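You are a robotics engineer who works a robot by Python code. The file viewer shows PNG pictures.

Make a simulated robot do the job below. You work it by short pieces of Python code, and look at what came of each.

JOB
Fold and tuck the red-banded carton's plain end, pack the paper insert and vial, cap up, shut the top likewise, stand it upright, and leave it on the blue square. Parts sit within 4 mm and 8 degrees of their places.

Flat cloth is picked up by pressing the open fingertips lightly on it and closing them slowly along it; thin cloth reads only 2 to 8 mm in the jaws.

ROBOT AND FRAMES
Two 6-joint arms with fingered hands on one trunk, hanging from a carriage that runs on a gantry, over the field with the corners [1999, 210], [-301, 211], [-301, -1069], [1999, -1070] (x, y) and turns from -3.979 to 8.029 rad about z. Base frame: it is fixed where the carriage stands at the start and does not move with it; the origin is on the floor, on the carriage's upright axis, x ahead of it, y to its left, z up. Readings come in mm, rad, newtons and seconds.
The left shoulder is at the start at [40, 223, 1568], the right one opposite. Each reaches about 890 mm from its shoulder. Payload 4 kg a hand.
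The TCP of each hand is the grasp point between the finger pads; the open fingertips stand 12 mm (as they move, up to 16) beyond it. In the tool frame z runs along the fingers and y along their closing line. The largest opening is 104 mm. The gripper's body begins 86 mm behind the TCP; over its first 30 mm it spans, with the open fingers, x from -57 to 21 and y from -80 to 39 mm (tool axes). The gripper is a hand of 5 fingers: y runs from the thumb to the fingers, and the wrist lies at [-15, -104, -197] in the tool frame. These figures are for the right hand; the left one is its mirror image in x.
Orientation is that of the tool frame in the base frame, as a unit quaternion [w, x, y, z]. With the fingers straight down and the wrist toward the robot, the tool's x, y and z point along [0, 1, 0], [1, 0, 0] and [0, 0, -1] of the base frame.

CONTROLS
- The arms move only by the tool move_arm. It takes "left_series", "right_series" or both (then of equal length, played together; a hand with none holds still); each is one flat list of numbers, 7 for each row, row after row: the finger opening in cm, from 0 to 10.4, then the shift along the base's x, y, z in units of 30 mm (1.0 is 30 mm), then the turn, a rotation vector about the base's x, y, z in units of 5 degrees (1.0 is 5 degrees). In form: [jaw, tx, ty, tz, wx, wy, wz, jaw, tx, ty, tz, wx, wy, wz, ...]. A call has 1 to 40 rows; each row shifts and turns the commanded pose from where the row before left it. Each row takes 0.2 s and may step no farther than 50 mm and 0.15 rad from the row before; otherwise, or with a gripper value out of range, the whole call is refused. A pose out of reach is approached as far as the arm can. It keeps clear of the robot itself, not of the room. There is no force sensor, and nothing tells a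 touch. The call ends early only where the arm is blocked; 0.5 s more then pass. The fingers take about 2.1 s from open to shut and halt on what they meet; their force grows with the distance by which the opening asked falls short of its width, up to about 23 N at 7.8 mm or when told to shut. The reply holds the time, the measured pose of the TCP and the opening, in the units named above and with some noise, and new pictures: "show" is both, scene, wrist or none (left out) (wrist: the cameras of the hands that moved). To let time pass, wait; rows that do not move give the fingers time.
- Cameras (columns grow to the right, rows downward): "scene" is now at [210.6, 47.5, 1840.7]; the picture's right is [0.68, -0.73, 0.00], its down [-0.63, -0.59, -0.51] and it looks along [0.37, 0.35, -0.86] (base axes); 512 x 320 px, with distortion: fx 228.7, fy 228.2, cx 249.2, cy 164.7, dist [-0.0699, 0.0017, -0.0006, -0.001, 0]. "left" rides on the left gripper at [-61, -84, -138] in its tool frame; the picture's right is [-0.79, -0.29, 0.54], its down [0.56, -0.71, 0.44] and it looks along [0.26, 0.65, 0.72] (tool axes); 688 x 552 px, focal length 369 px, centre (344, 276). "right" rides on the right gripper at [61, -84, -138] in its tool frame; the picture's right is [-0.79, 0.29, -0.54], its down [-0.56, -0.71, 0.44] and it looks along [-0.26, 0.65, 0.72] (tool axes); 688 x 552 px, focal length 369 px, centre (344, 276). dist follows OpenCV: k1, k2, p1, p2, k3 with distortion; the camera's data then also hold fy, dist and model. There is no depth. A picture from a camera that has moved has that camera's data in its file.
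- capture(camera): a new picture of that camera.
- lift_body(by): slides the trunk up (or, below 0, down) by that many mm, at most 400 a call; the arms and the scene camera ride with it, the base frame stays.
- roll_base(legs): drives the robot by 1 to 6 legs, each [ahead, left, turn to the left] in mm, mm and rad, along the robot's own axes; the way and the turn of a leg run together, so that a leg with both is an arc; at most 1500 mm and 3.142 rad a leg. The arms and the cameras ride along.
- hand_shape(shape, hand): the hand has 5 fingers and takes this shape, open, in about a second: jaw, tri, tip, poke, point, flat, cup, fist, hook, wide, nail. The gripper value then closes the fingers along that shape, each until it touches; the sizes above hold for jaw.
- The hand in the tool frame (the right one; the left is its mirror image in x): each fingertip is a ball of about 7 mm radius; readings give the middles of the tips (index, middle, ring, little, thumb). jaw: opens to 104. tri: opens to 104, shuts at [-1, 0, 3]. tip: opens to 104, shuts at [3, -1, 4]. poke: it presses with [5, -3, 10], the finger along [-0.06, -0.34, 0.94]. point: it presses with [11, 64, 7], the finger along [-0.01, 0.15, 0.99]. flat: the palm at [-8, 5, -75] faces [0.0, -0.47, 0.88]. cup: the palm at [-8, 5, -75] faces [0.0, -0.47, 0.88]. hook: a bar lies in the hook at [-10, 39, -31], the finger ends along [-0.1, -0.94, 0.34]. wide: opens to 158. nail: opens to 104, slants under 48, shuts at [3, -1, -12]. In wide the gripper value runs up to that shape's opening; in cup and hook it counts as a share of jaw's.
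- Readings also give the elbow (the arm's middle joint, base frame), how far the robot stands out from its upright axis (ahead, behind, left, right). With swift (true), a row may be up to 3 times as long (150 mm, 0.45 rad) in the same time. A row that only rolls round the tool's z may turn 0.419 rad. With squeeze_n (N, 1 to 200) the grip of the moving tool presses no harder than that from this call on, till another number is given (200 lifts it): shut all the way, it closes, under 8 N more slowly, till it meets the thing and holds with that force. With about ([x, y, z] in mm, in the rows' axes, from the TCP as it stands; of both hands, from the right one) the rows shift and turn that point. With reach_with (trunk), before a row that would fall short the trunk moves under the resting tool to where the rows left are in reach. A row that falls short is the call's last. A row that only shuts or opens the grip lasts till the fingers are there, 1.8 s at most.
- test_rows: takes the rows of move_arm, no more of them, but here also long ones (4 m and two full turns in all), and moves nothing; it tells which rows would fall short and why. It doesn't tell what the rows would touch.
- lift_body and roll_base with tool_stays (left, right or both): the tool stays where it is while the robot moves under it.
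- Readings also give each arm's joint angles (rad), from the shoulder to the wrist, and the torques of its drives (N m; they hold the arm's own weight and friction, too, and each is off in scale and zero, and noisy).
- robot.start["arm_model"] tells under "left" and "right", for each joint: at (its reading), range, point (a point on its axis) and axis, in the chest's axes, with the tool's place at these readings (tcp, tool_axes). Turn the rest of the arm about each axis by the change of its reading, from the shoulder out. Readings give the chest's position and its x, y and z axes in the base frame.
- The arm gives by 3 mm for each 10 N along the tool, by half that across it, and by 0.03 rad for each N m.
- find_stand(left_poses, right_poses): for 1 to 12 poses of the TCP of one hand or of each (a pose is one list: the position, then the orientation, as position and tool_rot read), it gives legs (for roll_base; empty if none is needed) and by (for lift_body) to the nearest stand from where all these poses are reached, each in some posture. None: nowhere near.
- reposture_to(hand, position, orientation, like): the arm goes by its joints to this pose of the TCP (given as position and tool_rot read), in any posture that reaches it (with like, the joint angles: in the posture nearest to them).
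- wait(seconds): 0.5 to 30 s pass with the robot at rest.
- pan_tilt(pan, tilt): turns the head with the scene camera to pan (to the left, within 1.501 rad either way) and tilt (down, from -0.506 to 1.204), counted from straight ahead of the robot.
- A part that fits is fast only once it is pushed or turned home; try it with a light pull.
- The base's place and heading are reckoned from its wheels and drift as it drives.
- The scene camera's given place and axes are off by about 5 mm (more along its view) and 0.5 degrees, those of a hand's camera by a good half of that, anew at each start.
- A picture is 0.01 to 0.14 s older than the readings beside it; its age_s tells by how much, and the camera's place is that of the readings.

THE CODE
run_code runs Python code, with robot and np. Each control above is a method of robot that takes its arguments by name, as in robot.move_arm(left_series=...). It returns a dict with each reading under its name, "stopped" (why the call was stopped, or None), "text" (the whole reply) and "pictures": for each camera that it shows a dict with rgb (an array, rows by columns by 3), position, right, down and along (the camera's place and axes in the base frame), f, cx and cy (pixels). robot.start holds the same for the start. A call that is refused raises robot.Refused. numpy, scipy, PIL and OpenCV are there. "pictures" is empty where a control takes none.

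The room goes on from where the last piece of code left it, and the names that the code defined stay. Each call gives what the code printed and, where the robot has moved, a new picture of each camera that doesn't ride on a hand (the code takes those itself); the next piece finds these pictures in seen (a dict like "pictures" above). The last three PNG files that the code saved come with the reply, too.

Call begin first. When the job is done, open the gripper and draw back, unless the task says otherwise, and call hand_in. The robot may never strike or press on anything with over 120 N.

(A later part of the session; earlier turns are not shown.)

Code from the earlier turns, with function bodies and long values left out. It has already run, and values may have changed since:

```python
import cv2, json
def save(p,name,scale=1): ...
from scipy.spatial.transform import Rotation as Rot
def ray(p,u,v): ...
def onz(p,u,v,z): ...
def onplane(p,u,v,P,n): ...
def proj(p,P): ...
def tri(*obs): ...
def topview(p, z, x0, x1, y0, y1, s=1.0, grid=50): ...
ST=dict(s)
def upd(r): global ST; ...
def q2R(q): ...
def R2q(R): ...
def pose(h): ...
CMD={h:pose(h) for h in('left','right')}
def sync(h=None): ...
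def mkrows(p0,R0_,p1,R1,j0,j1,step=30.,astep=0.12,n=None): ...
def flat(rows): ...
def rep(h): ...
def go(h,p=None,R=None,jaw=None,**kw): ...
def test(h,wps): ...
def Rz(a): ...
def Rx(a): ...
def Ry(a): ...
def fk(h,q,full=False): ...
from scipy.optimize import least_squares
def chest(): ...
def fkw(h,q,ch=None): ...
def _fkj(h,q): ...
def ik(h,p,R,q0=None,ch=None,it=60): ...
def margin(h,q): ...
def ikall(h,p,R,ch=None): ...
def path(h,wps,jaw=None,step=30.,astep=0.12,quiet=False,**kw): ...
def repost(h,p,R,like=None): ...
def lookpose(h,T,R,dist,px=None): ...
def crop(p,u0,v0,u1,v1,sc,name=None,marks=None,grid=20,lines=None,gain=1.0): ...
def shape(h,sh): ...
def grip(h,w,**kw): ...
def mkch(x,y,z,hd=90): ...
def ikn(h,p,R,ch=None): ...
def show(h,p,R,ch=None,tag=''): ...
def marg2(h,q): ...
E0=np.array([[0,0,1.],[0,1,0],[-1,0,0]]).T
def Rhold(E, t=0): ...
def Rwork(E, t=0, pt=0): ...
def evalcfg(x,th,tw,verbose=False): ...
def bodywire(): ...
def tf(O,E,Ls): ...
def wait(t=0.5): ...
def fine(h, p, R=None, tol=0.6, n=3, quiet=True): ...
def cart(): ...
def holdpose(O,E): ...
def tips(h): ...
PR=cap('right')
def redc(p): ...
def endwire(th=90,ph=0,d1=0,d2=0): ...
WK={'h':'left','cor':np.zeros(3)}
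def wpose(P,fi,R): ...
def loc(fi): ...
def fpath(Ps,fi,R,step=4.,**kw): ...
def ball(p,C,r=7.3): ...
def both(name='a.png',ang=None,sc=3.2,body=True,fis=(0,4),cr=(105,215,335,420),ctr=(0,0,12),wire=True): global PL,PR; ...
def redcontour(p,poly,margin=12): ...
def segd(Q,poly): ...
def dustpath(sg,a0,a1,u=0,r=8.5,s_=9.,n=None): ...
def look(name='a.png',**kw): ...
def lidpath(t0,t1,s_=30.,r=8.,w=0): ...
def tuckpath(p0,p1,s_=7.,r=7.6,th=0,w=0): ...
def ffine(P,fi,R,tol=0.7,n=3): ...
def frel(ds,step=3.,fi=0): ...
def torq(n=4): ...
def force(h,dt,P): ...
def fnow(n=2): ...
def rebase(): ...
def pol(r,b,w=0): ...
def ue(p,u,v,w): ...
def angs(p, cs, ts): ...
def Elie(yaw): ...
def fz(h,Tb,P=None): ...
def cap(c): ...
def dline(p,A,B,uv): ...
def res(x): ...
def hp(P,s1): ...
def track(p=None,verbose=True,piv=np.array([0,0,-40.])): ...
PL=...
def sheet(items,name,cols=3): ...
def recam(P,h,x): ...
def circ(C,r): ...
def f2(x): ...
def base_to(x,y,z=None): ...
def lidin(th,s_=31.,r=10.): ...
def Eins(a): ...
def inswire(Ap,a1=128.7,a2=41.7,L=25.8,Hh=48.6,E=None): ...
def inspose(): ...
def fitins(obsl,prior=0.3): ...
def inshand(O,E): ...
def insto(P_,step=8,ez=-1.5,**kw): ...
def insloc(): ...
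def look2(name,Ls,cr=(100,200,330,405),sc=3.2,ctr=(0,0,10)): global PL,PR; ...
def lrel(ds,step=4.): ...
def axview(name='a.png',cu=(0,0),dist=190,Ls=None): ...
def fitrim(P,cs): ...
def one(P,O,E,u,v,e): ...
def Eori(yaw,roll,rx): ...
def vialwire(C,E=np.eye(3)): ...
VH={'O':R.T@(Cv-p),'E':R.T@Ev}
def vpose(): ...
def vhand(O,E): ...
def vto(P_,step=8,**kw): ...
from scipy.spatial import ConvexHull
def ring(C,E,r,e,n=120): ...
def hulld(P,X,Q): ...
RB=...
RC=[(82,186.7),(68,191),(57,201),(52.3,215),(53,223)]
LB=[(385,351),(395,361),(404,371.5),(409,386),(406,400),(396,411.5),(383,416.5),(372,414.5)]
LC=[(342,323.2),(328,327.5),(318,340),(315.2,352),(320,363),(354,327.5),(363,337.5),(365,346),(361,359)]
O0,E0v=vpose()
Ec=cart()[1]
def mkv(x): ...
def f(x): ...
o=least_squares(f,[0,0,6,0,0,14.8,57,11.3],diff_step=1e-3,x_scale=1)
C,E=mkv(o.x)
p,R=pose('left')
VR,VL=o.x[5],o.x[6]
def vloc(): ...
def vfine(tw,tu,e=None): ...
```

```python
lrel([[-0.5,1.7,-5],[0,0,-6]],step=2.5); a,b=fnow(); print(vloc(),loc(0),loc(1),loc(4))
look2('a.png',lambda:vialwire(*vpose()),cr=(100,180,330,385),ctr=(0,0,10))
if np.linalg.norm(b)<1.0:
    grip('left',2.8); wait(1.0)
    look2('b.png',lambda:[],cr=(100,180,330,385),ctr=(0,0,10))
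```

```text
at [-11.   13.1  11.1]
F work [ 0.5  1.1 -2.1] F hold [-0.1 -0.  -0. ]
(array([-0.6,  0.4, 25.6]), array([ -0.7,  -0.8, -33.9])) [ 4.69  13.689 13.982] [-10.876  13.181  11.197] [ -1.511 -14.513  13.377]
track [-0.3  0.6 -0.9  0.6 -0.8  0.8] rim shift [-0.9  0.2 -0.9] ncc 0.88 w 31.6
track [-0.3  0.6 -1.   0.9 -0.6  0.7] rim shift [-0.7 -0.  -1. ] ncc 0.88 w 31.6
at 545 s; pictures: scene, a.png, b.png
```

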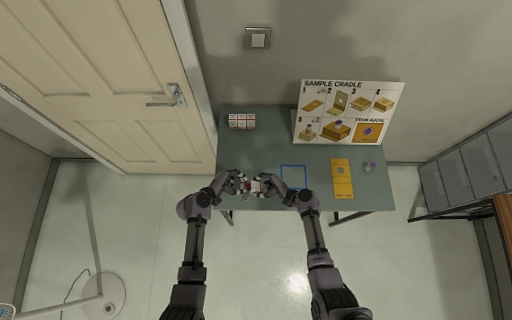

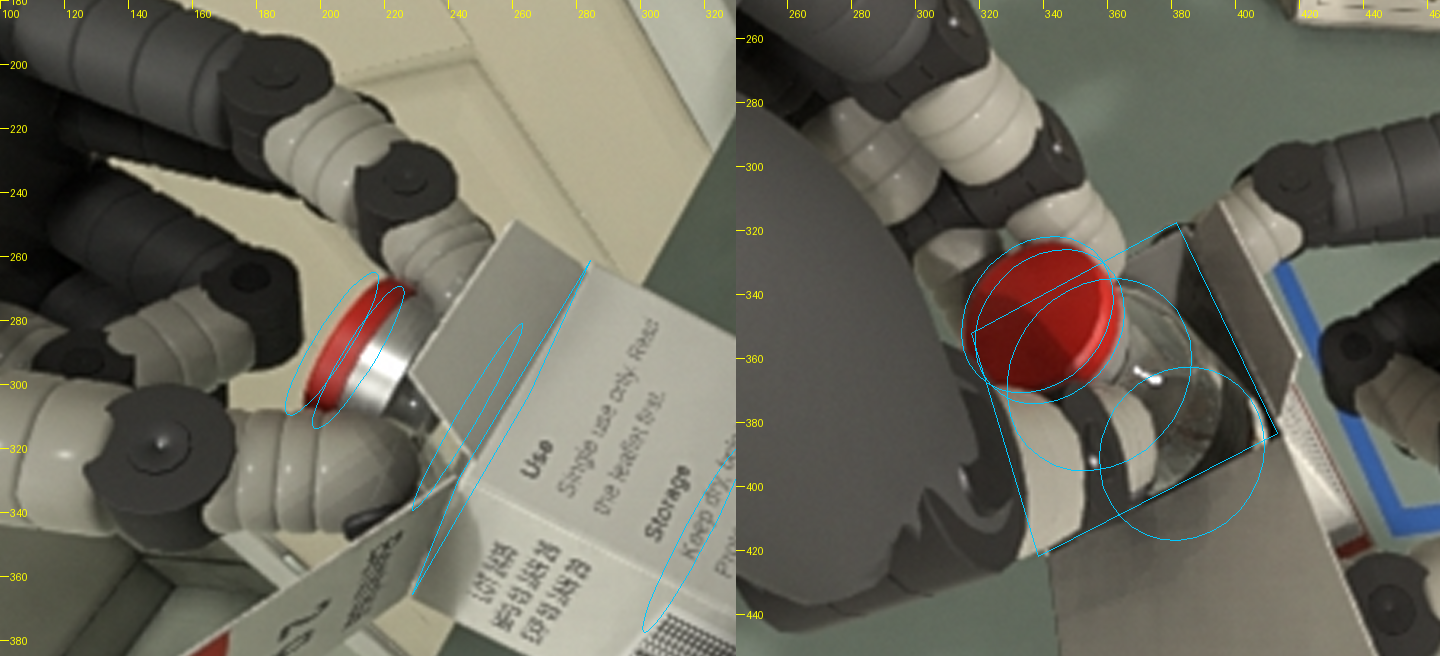

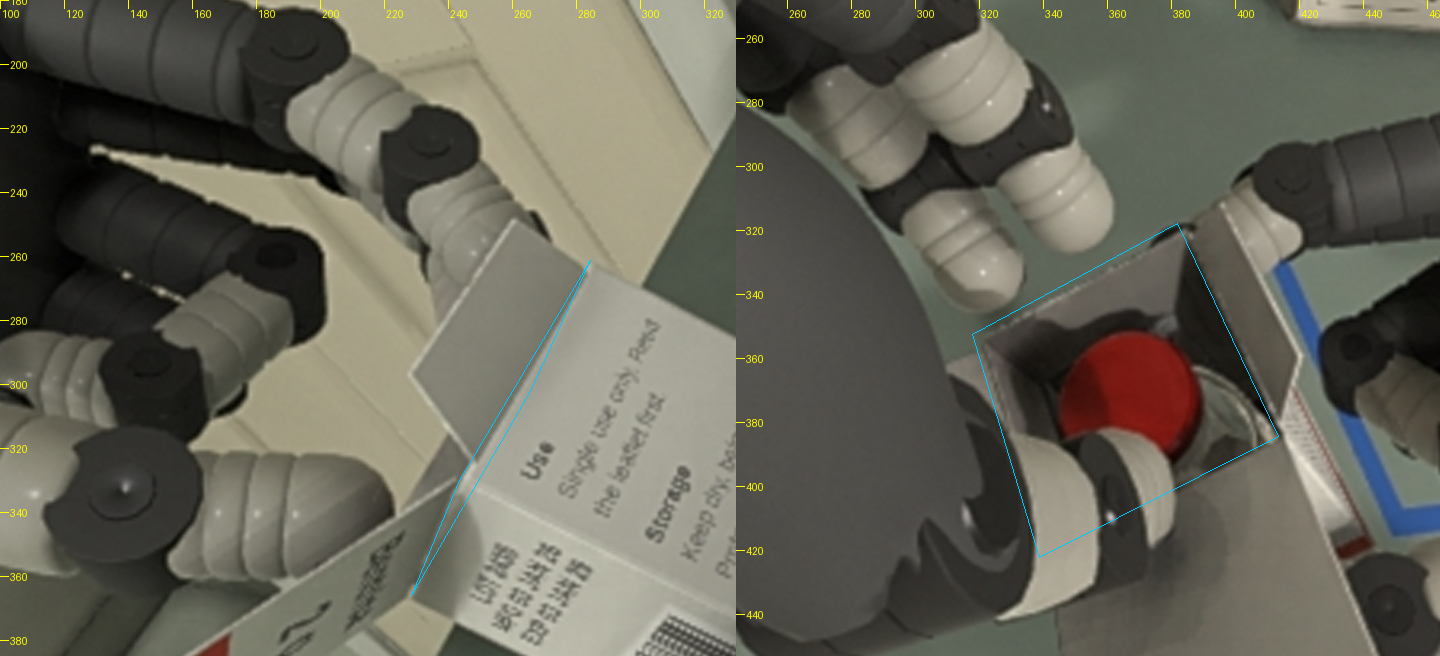

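```python
lrel([[0,0,50]],step=8)
P1=cap('left'); wait(0.5); P1=cap('left')
PA=axview()
def capc(P):
    a=np.asarray(P['rgb']).astype(float); m=((a[...,0]>1.9*a[...,1]+15)&(a[...,0]>1.9*a[...,2]+15)).astype(np.uint8)
    u,v=proj(P,cart()[0]); V_,U_=np.mgrid[:m.shape[0],:m.shape[1]]; m[(U_-u)**2+(V_-v)**2>50**2]=0
    n,lab,st,c=cv2.connectedComponentsWithStats(m); i=1+np.argmax(st[1:,4]); return c[i]
X,e=tri((P1,*capc(P1)),(PA,*capc(PA))); O,E=cart(); print(E.T@(X-O)-WK['cor'],e)
```

```text
at [-10.4  20.6  58.3]
left pos [405.   82.3 924.7] err [ 1.157 -1.505 -0.116] aerr [-0.1 -0.1  0.1] w 26.6 t 549.3
track [-0.6  0.3 -0.9  0.5 -0.6  0. ] rim shift [-1.  -0.  -0.9] ncc 0.87 w 30.1
[ 1.034 -0.59  -5.74 ] [1.0, 1.0]
at 550 s; pictures: scene, a.png
```

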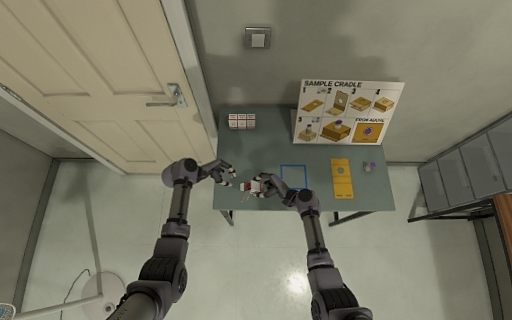

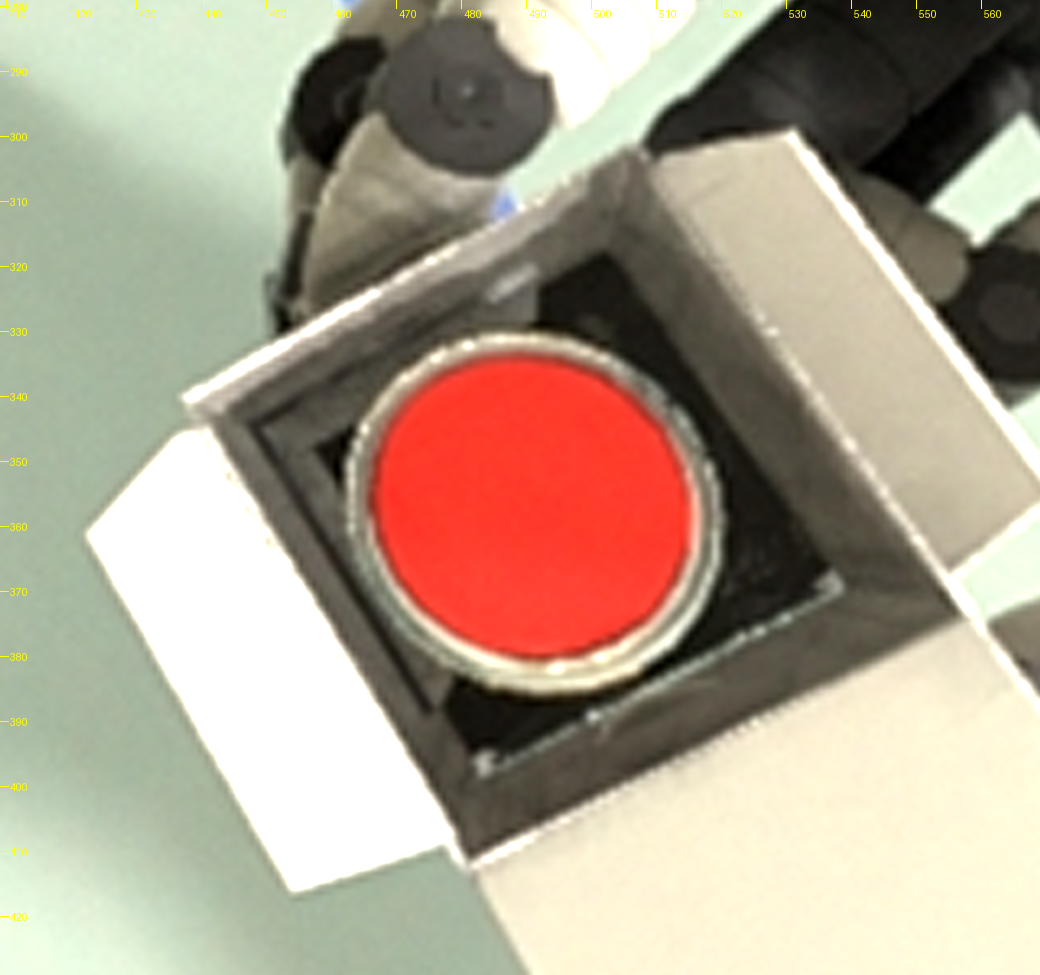

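```python
O,E=cart(); go('left',CMD['left'][0]+E@[0,0,70],step=15)
shape('left','tip'); grip('left',10.4,squeeze_n=20); wait(0.5)
Ew=Ry(47)@Rx(4)@E0; Ow=np.array([ST['chest position'][0]-12,ST['chest position'][1]+462,938.]); p,R=holdpose(Ow,Ew); show('right',p,R)
for P_,t,pt in (([0,-80,45],-12,0),([-35,58,10],-8,0),([35,58,10],-12,0),([0,0,-5],-12,-15),([0,-20,55],-12,-15)): show('left',Ow+Ew@P_,Rwork(Ew,t,pt))
go('right',p,R,step=8,astep=0.05); wait(0.5); track()
Rl=Rwork(cart()[1],-12)
Ps=[[10,0,90],[41,0,30],[40,0,5]]
print(test('left',[(wpose(P,4,Rl),Rl) for P in Ps+dustpath(1,-45,95)]))
fpath(Ps[:2],4,Rl,step=15,astep=0.1); fpath(Ps[2:],4,Rl)
look('a.png',ang=(156,0,-30,-30))
```

```text
left pos [360.4  81.6 977.2] err [ 3.547 -2.118  0.5  ] aerr [ 0.1 -0.1  0.2] w 26.6 t 551.2
tip 92.9 [[-11.1, 58.0, 2.8], [10.9, -4.1, -44.6], [25.6, -7.4, -54.7], [42.5, -9.5, -61.6], [0.8, -58.6, 2.5]]
 right [ 0.01 -0.1   0.    1.27  1.2  -0.7  -0.39] err 0.0 m 0.31
 left [-0.25 -0.11  0.    1.74  0.97 -0.93 -0.2 ] err 0.0 m 0.29
 left [ 0.21 -0.1   0.    1.13  0.99 -0.8  -0.32] err 0.0 m 0.30
 left [ 0.15 -0.21  0.    1.31  0.86 -0.86 -0.18] err 0.1 m 0.19
 left [ 0.18 -0.14  0.    1.21  0.92 -1.09 -0.22] err 0.0 m 0.27
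 left [ 0.07 -0.06  0.    1.5   0.93 -1.21 -0.09] err 0.0 m 0.34
right pos [512.7  59.4 909.7] err [ 0.95  -0.287 -0.019] aerr [-0.2 -0.2  0.2] w 30.1 t 554.5
track [-0.6  0.3 -0.8  0.6 -0.5  0.3] rim shift [-0.9 -0.2 -0.9] ncc 0.87 w 30.1
left hand would fall short: row 2, 3, 4, 5, 6, 7, 8 (row 2: the arm would meet the robot's body; short by 11.0 mm and 0.0 rad; another posture of the arm reaches the last pose; with reach_with the robot looks for a place from which the rows are in reach)
left fingertips at the last pose, as now bent (base frame): [[497.0, 174.0, 963.0], [441.0, 114.0, 972.0], [425.0, 112.0, 963.0], [410.0, 110.0, 954.0], [484.0, 58.0, 951.0]]
!! ["left hand out of reach, approached as far as the arm can: row 11 (row 11: the arm would meet the robot's body; short by 6.0 mm and 0.0 rad)"]
left pos [488.  115.5 992.7] err [131.147  31.782  16.   ] aerr [16.7 -9.9 10.6] w 93.7 t 558.1
finger 4 at [38.   0.2 33.4] asked [41  0 30] t 558.1
!! ["left hand out of reach, approached as far as the arm can: row 1 (row 1: the arm would meet the robot's body; short by 4.0 mm and 0.0 rad)"]
left pos [487.5 115.6 992.8] err [-0.5  0.1  0.1] aerr [ 0.  -0.   0.2] w 93.7 t 558.4
finger 4 at [37.8  0.5 33.6] asked [40  0  5] t 558.4
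track [-0.7  0.3 -0.9  0.6 -0.5  0.4] rim shift [-1.  -0.2 -0.9] ncc 0.86 w 30.1
index [ 49.4 116.5  35. ] thumb [38.3 -0.4 34.4]
at 560 s; pictures: scene, a.png
```

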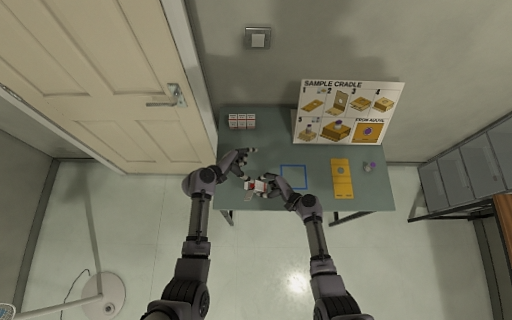

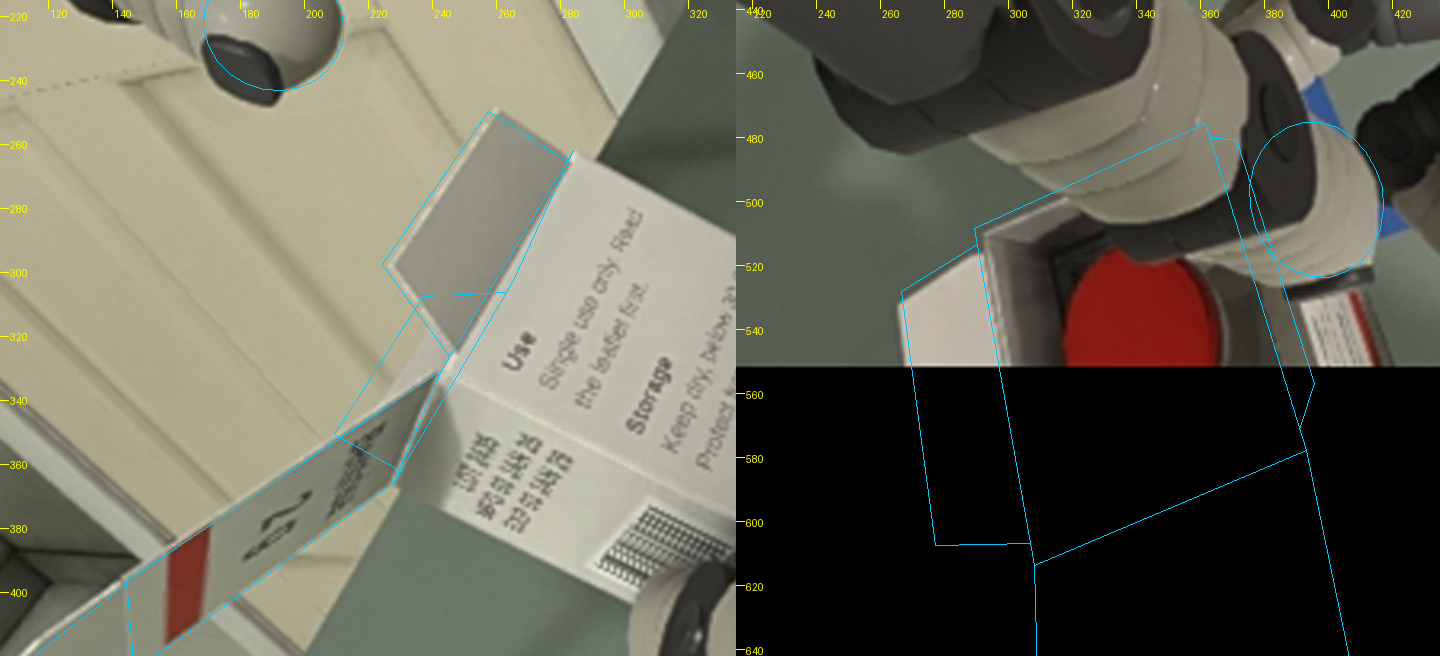

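```python
go('left',CMD['left'][0]+[-50,0,25],step=12)
Ew=Ry(47)@Rx(8)@E0; Ow=Ow+[-22,5,-8]; p,R=holdpose(Ow,Ew); show('right',p,R); t=test('right',[(p,R)]); print(t[:150])
go('right',p,R,step=8,astep=0.05); wait(0.5); track()
Rl=Rwork(cart()[1],-18)
Ps=[[41,0,35],[40,0,5]]
t=test('left',[(wpose(P,4,Rl),Rl) for P in Ps+dustpath(1,-45,95)]); print(t[:250])
if 'every row' in t:
    fpath(Ps[:1],4,Rl,step=10,astep=0.1); fpath(Ps[1:],4,Rl)
    look('a.png',ang=(156,0,-30,-30))
```

```text
left pos [ 436.1  113.4 1019. ] err [-1.4 -2.2  1.2] aerr [-0.1  0.  -0.1] w 93.7 t 563.1
 right [ 0.02 -0.14  0.    1.21  1.28 -0.61 -0.53] err 0.0 m 0.27
every row is in reach
right fingertips at the last pose, as now bent (base frame): [[485.0, 87.0, 908.0], [494.0, 88.0, 894.0], [559.0, 52.0, 913.0], 
right pos [489.2  63.3 900.9] err [-0.732 -1.257 -0.944] aerr [-0.1 -0.1  0.3] w 32.2 t 564.4
track [-0.2  0.5 -0.9  0.3 -0.   1.8] rim shift [-0.2  0.3 -0.9] ncc 0.86 w 32.2
every row is in reach
left fingertips at the last pose, as now bent (base frame): [[477.0, 175.0, 960.0], [418.0, 117.0, 962.0], [403.0, 116.0, 952.0], [389.0, 115.0, 941.0], [460.0, 60.0, 943.0]]
finger 4 at [41.6  0.7 35.2] asked [41  0 35] t 567.1
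finger 4 at [42.  -0.6  5.3] asked [40  0  5] t 569.1
track [-0.3  0.5 -0.9  0.3 -0.1  1.9] rim shift [-0.3  0.3 -0.9] ncc 0.82 w 32.2
index [ 52.3 116.3   7.3] thumb [42.1 -0.6  5.5]
at 570 s; pictures: scene, a.png
```

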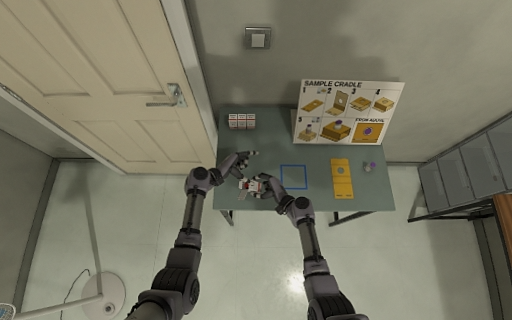

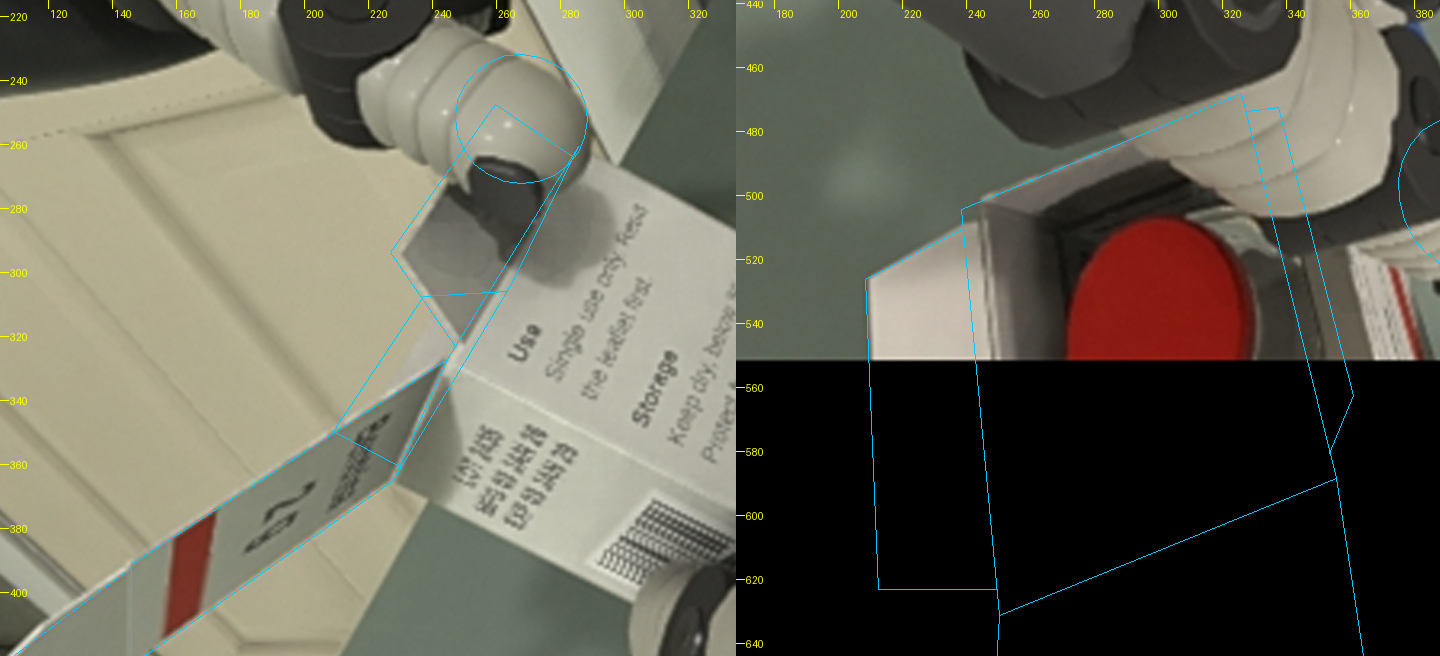

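```python
T0,_=torq(2)
fpath(dustpath(1,-35,50),4,Rl); fnow(1); fpath(dustpath(1,50,97),4,Rl); fnow(1)
fpath([[9,2,30]],4,Rl,step=6)
look('a.png',ang=(156,0,90,-30))
Rl8=Rwork(cart()[1],-8)
Ps=[[-20,0,34],[-41,0,28],[-40,0,5]]
t=test('left',[(wpose(P,4,Rl8),Rl8) for P in Ps+dustpath(-1,-45,95)]); print(t[:250])
if 'every row' in t:
    fpath(Ps[:2],4,Rl8,step=10,astep=0.06); fpath(Ps[2:],4,Rl8)
    look('b.png',ang=(156,0,90,-30))
```

```text
finger 4 at [17.1 -1.3 14.1] asked [17.7  0.  12.3] t 575.8
F work [-0.3 -1.4  1.7] F hold [-0.9  0.8  0.1]
finger 4 at [ 9.5 -0.8  9.5] asked [9.1 0.  7.3] t 577.8
F work [-0.  -1.3  1.8] F hold [ 0.1 -0.  -0.2]
finger 4 at [ 9.5 -0.6 30.7] asked [ 9  2 30] t 579.5
track [-0.3  0.  -1.   0.9  0.   0.3] rim shift [-0.3 -0.6 -1. ] ncc 0.85 w 31.9
index [ 16.3 118.3  30.9] thumb [ 9.5  1.1 30.8]
every row is in reach
left fingertips at the last pose, as now bent (base frame): [[466.0, 175.0, 949.0], [409.0, 117.0, 959.0], [392.0, 117.0, 952.0], [376.0, 116.0, 943.0], [447.0, 61.0, 931.0]]
finger 4 at [-40.5  -1.5  27.3] asked [-41   0  28] t 582.8
finger 4 at [-39.2  -1.3   6.5] asked [-40   0   5] t 584.4
track [-0.4  0.4 -0.9  0.4  0.4 -0.1] rim shift [-0.1  0.  -0.9] ncc 0.85 w 31.7
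index [-29.7 114.6   6.7] thumb [-39.7  -2.4   6.1]
at 586 s; pictures: scene, a.png, b.png
```

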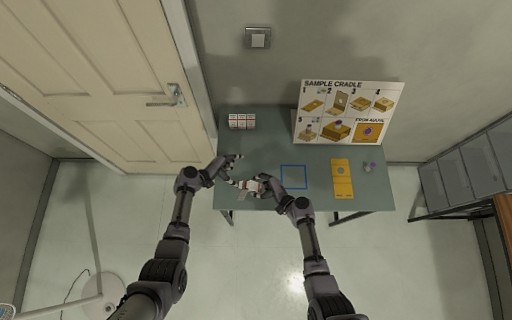

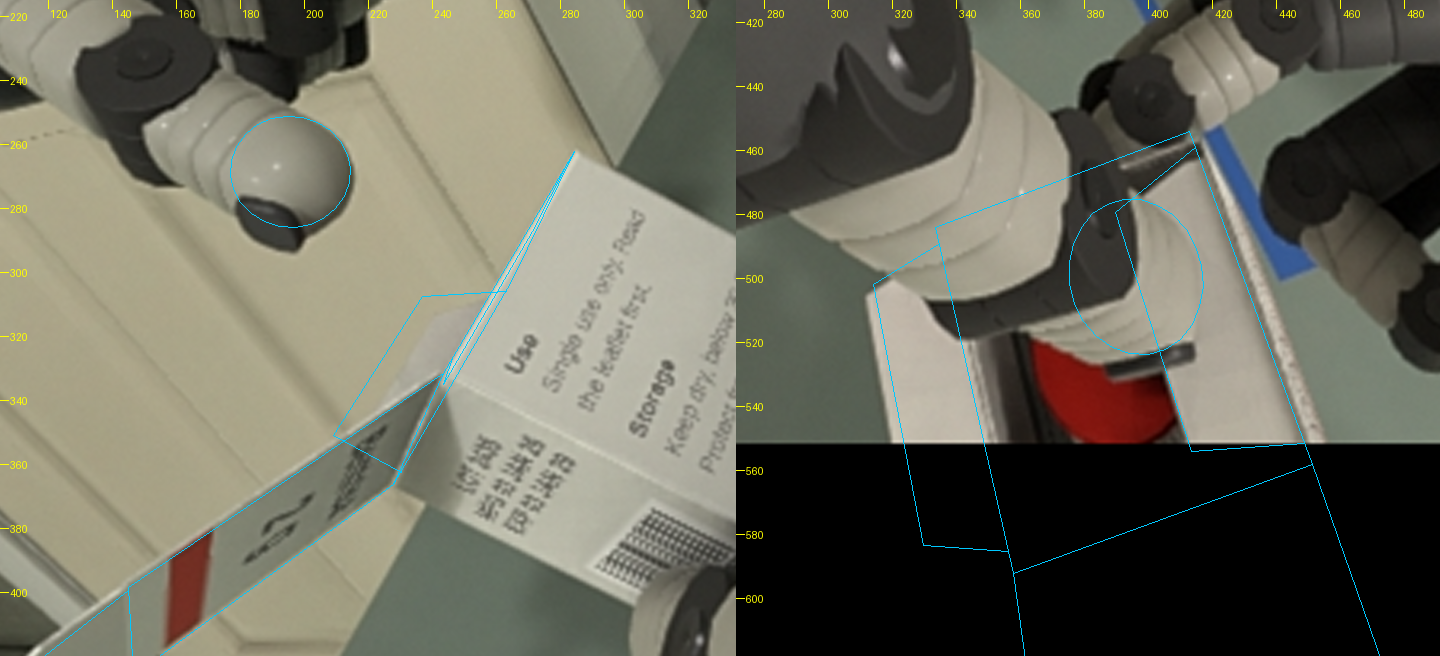

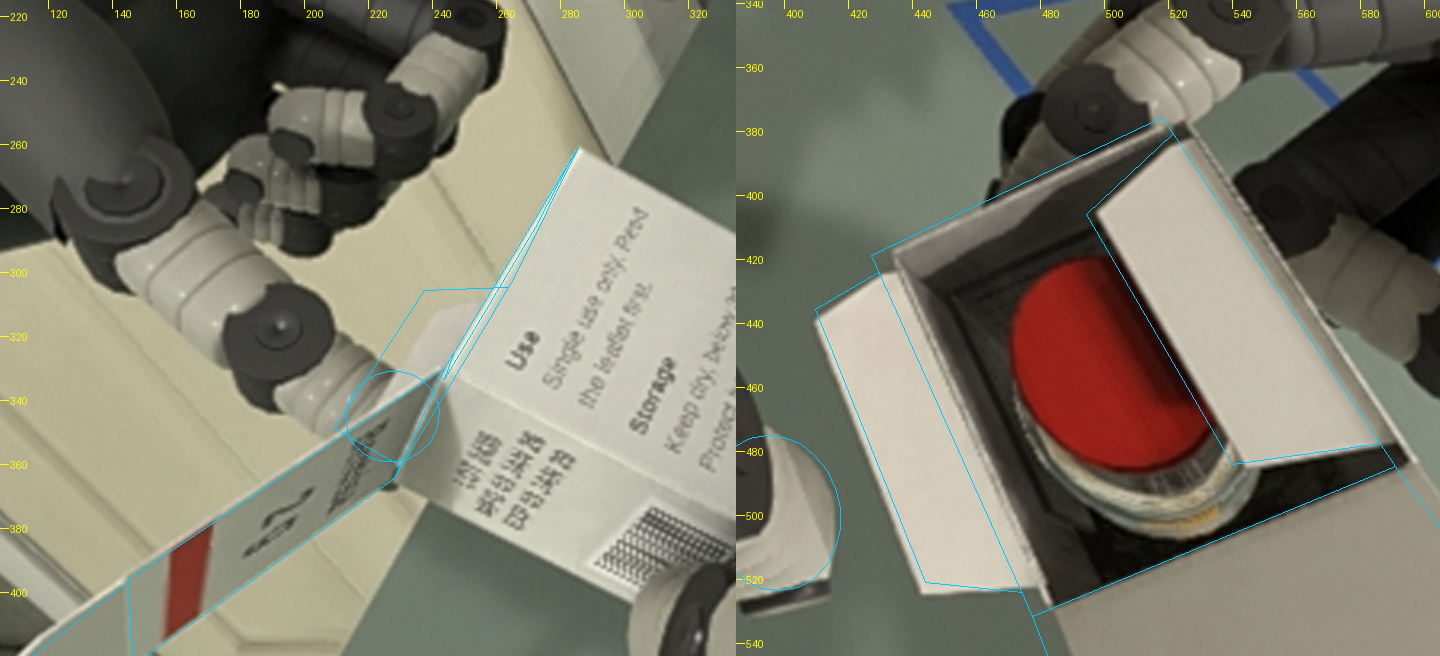

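```python
WK['cor']=np.array([1.2,0,1.0])
fpath([[-39,0,0]]+dustpath(-1,-50,50),4,Rl8); fnow(1); fpath(dustpath(-1,50,98),4,Rl8); fnow(1)
fpath([[-9,2,30],[-25,-10,45]],4,Rl8,step=6)
look('a.png',ang=(156,0,90,90))
```

```text
finger 4 at [-16.9  -1.8  13.4] asked [-17.7   0.   12.3] t 590.2
F work [-0.8 -1.2  2.6] F hold [ 0.7 -0.5 -0.2]
finger 4 at [-7.7 -0.7  7.4] asked [-9.   0.   7.2] t 592.2
F work [-0.8 -0.8  1.6] F hold [ 0.3 -0.1 -0.1]
finger 4 at [-23.2 -11.5  46. ] asked [-25 -10  45] t 595.1
track [-0.4  0.8 -0.8  0.4 -0.7  1.3] rim shift [-0.9  0.5 -0.8] ncc 0.87 w 31.3
index [ -9.2 105.5  47.1] thumb [-22.  -11.2  46.5]
at 596 s; pictures: scene, a.png
```

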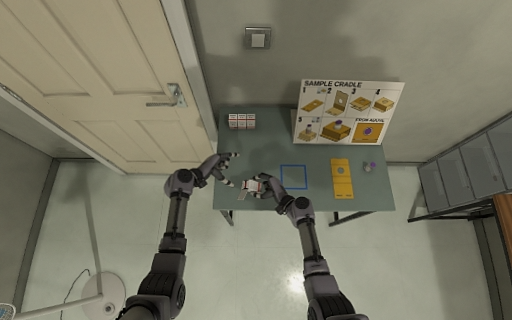

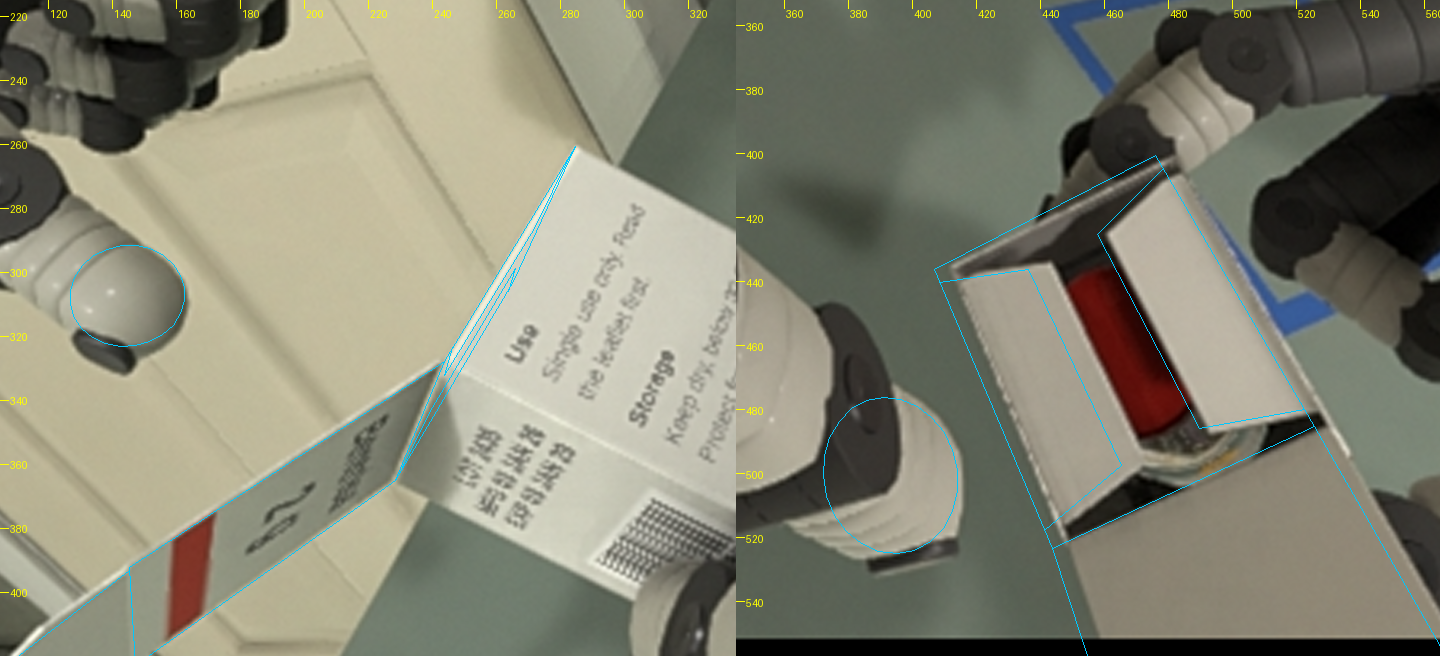

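```python
fpath([[-10,-10,70]],4,Rl8,step=8)
grip('left',6.0); wait(0.5)
Rp=Rwork(cart()[1],-14,22); Rl=Rwork(cart()[1],-14)
Ps=[[0,-60,62],[0,-86,35],pol(62,170)]
t=test('left',[(wpose(P,4,Rp),Rp) for P in Ps+[pol(53,150),pol(48,110)]]); print(t[:250])
if 'every row' in t:
    fpath(Ps[:2],4,Rp,step=10,astep=0.08); fpath(Ps[2:],4,Rp)
    look('a.png',ang=(156,0,90,90),cr=(40,290,270,495),ctr=(0,-40,15))
```

```text
finger 4 at [-10.3 -11.5  72.3] asked [-10 -10  70] t 599.5
every row is in reach
left fingertips at the last pose, as now bent (base frame): [[414.0, 94.0, 989.0], [372.0, 41.0, 987.0], [357.0, 37.0, 976.0], [344.0, 34.0, 965.0], [425.0, 26.0, 963.0]]
finger 4 at [  1.4 -86.9  37.4] asked [  0 -86  35] t 604.5
finger 4 at [  0.  -82.6  12.9] asked [  0.  -80.2  11.3] t 606.2
track [-0.4  0.9 -0.8  0.4 -0.7  1.1] rim shift [-0.9  0.6 -0.8] ncc 0.87 w 31.3
index [  2.  -13.4  40.5] thumb [  0.4 -82.9  12.7]
at 607 s; pictures: scene, a.png
```

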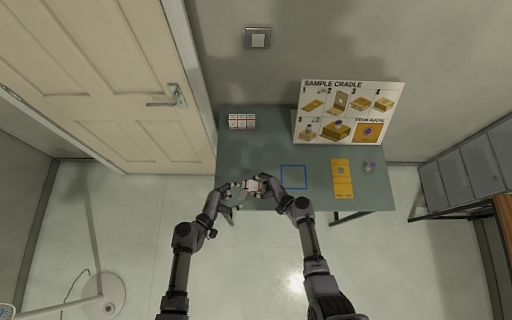

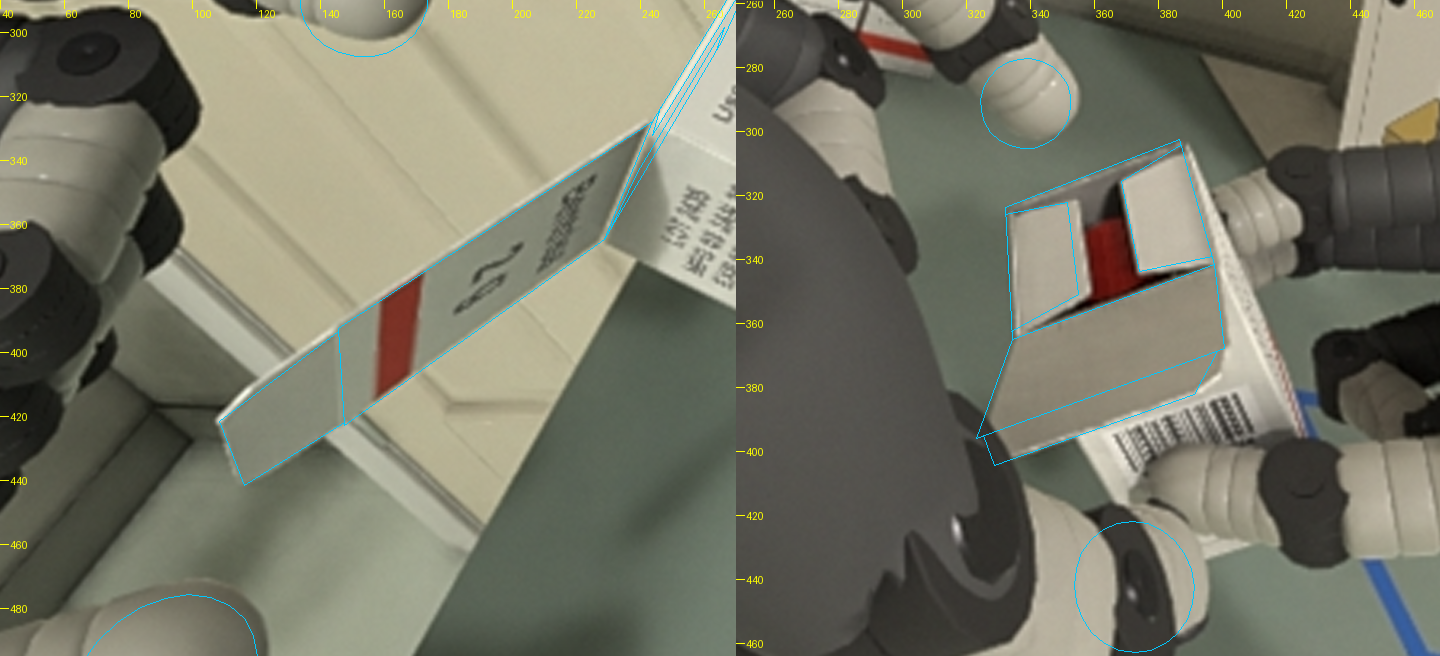

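```python
T0,_=torq(2)
fpath([pol(r_,b_) for r_,b_ in ((55,172),(52,166),(50,157),(48,147))],4,Rp); fnow(1)
fpath([pol(r_,b_) for r_,b_ in ((46,137),(44,127),(42,117),(40,107))],4,Rp); fnow(1)
look('a.png',ang=(92,0,90,90),cr=(60,230,290,435),ctr=(0,-10,25))
```

```text
finger 4 at [  0.6 -61.1  28.2] asked [  0.  -59.4  26.6] t 610.1
F work [-0.3  1.3 -0.3] F hold [-0.3  0.1  0.2]
finger 4 at [  1.4 -32.4  40. ] asked [  0.  -30.8  38.8] t 613.1
F work [-0.3  4.2 -1.7] F hold [-0.6  0.2  0.2]
track [-0.3  0.5 -0.6 -0.2  0.   0.9] rim shift [-0.3  0.6 -0.6] ncc 0.90 w 31.8
index [ 1.8 36.5 67.9] thumb [  0.6 -32.7  39.5]
at 614 s; pictures: scene, a.png
```

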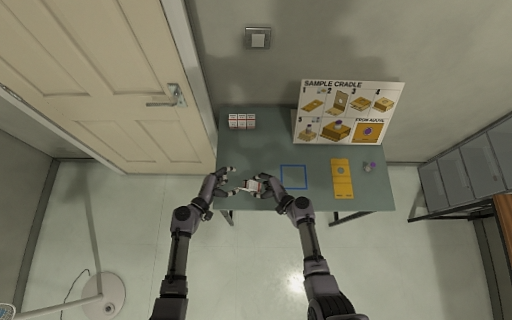

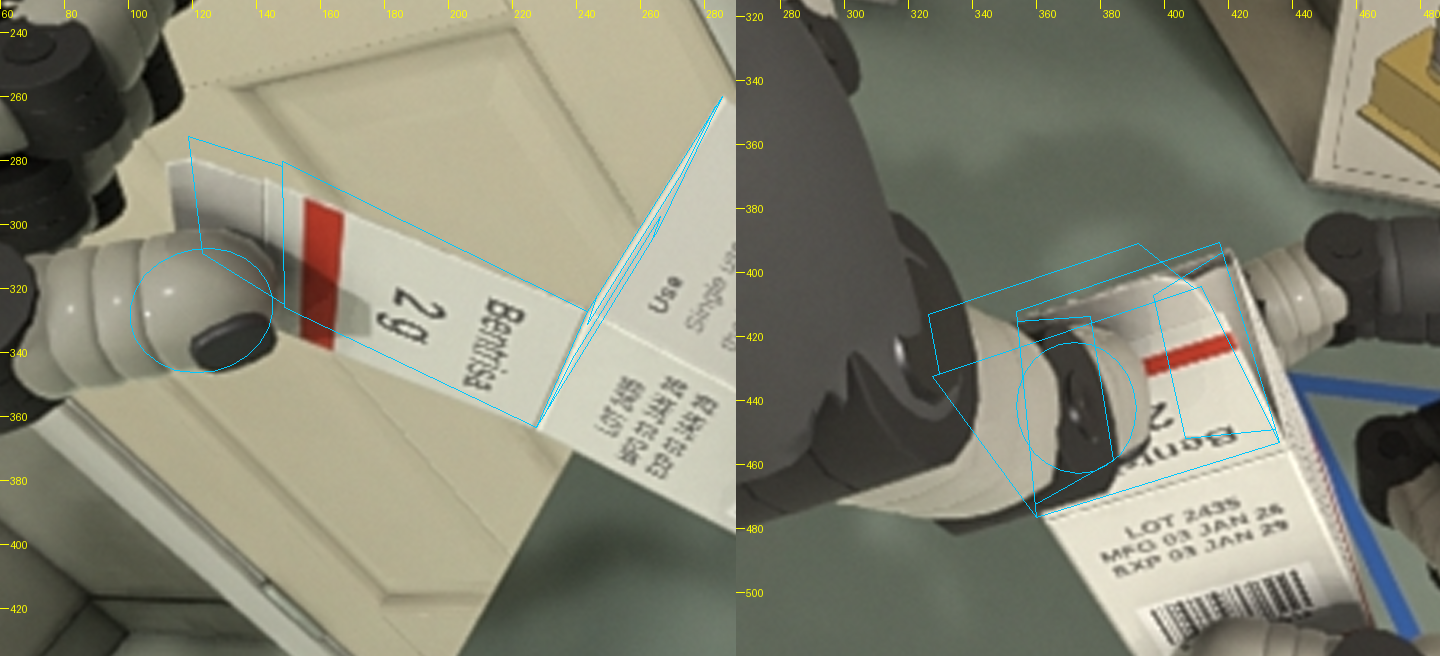

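```python
t=test('left',[(wpose(P,4,Rl),Rl) for P in [[0,-42,36]]+lidpath(100,3)[::3]]+[(wpose([0,28,5],0,Rl),Rl)]); print(t[:200])
fpath([[0,-42,38]],4,Rp); fpath([[0,-42,36]],4,Rl,astep=0.06)
T0,_=torq(2)
fpath(lidpath(100,45),4,Rl); fpath(lidpath(45,4),4,Rl); fnow(1)
look('a.png',ang=(3,0,90,90),cr=(140,180,370,385))
fpath([[0,9,24]],4,Rl); fpath([[0,28,22]],0,Rl,step=10); fpath([[0,28,13]],0,Rl); wait(0.5); ffine([0,28,12],0,Rl)
look('b.png',ang=(2,0,90,90),cr=(140,180,370,385))
```

```text
every row is in reach
left fingertips at the last pose, as now bent (base frame): [[460.0, 90.0, 939.0], [404.0, 54.0, 948.0], [388.0, 53.0, 939.0], [374.0, 52.0, 929.0], [448.0, 18.0, 927.0]]
finger 4 at [  0.4 -43.1  38.6] asked [  0 -42  38] t 615.0
finger 4 at [  0.7 -41.6  38.1] asked [  0 -42  36] t 616.9
finger 4 at [-0.1 -3.1 28.6] asked [ 0.  -3.5 27.4] t 621.5
finger 4 at [ 2.8 10.1 11.6] asked [ 0.  10.3 10.6] t 624.0
F work [ 1.1  2.  -0.4] F hold [-0.  -0.1 -0. ]
track [-0.2  0.3 -0.9  0.5 -0.1  1.6] rim shift [-0.3 -0.1 -0.9] ncc 0.91 w 32.2
index [11.3 84.9 12.5] thumb [ 2.5 10.6 11.9]
finger 4 at [ 2.2  9.2 26.5] asked [ 0  9 24] t 626.2
finger 0 at [ 0.6 28.  23.1] asked [ 0 28 22] t 627.7
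finger 0 at [ 0.9 26.5 13. ] asked [ 0 28 13] t 628.5
fine [ 0.3 27.9 12.3]
track [-0.2  0.4 -0.9  0.5 -0.1  1.3] rim shift [-0.3  0.1 -0.9] ncc 0.90 w 32.2
index [ 0.5 27.7 12.3] thumb [ -7.8 -46.7  11.8]
at 632 s; pictures: scene, a.png, b.png
```

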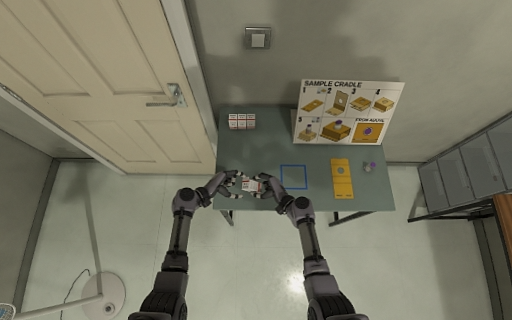

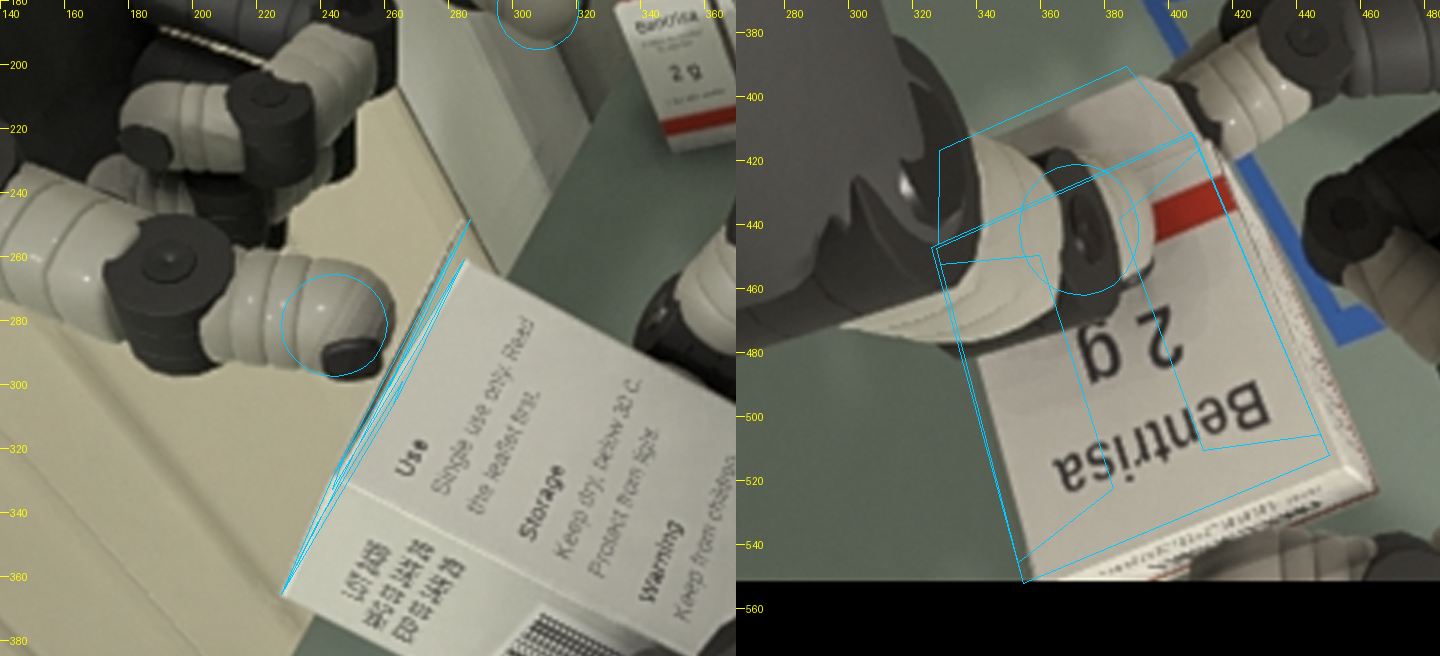

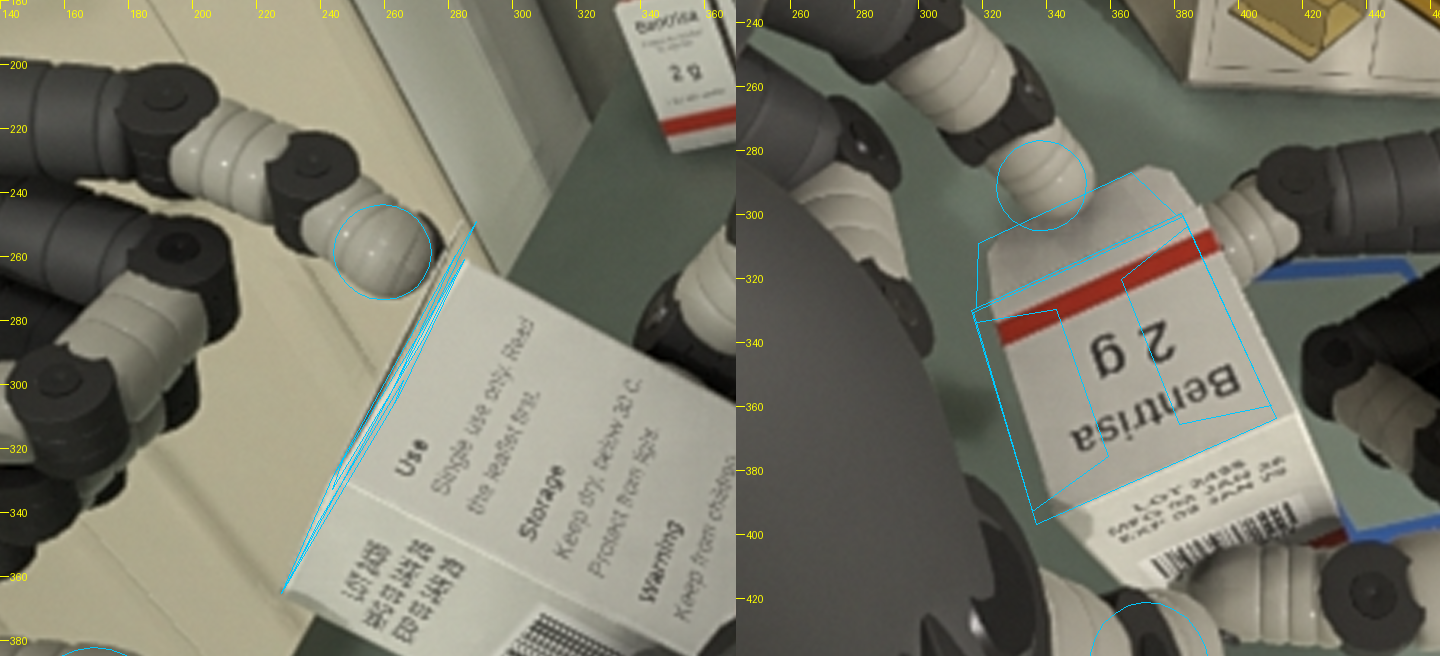

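```python
T0,_=torq(2)
for d in (5,2,2,1.5):
    frel([[0,0.3,-d]],step=2.5); a,b=fnow()
    if b[2]<-0.8: break
look('a.png',ang=(1,15,90,90),cr=(180,190,370,385))
frel([[0,0,12]]); look('b.png',ang=(1,15,90,90),cr=(180,190,370,385))
```

```text
at [-1.5 29.6  6.1]
F work [ 0.1  0.3 -0.4] F hold [-0.3  0.1  0.1]
at [-1.2 28.5  6.1]
F work [ 0.1  0.5 -0.8] F hold [ 0.1 -0.1  0.1]
at [-0.9 28.7  2.4]
F work [ 0.1  0.5 -0.9] F hold [-0.2  0.1 -0.1]
at [-0.3 27.9  2.7]
F work [ 0.1  0.4 -1.7] F hold [-0.2 -0.1 -0.8]
track [-0.3  0.4 -1.1  0.3 -0.   1.2] rim shift [-0.3  0.2 -1.1] ncc 0.90 w 32.2
index [-0.3 27.8  3.2] thumb [ -8.6 -46.5   1.9]
at [-2.1 30.4 13.3]
track [-0.3  0.4 -1.   0.6 -0.1  1.3] rim shift [-0.4 -0.1 -1. ] ncc 0.90 w 32.2
index [-1.9 30.5 12.7] thumb [-10.1 -43.9  12.3]
at 641 s; pictures: scene, a.png, b.png
```

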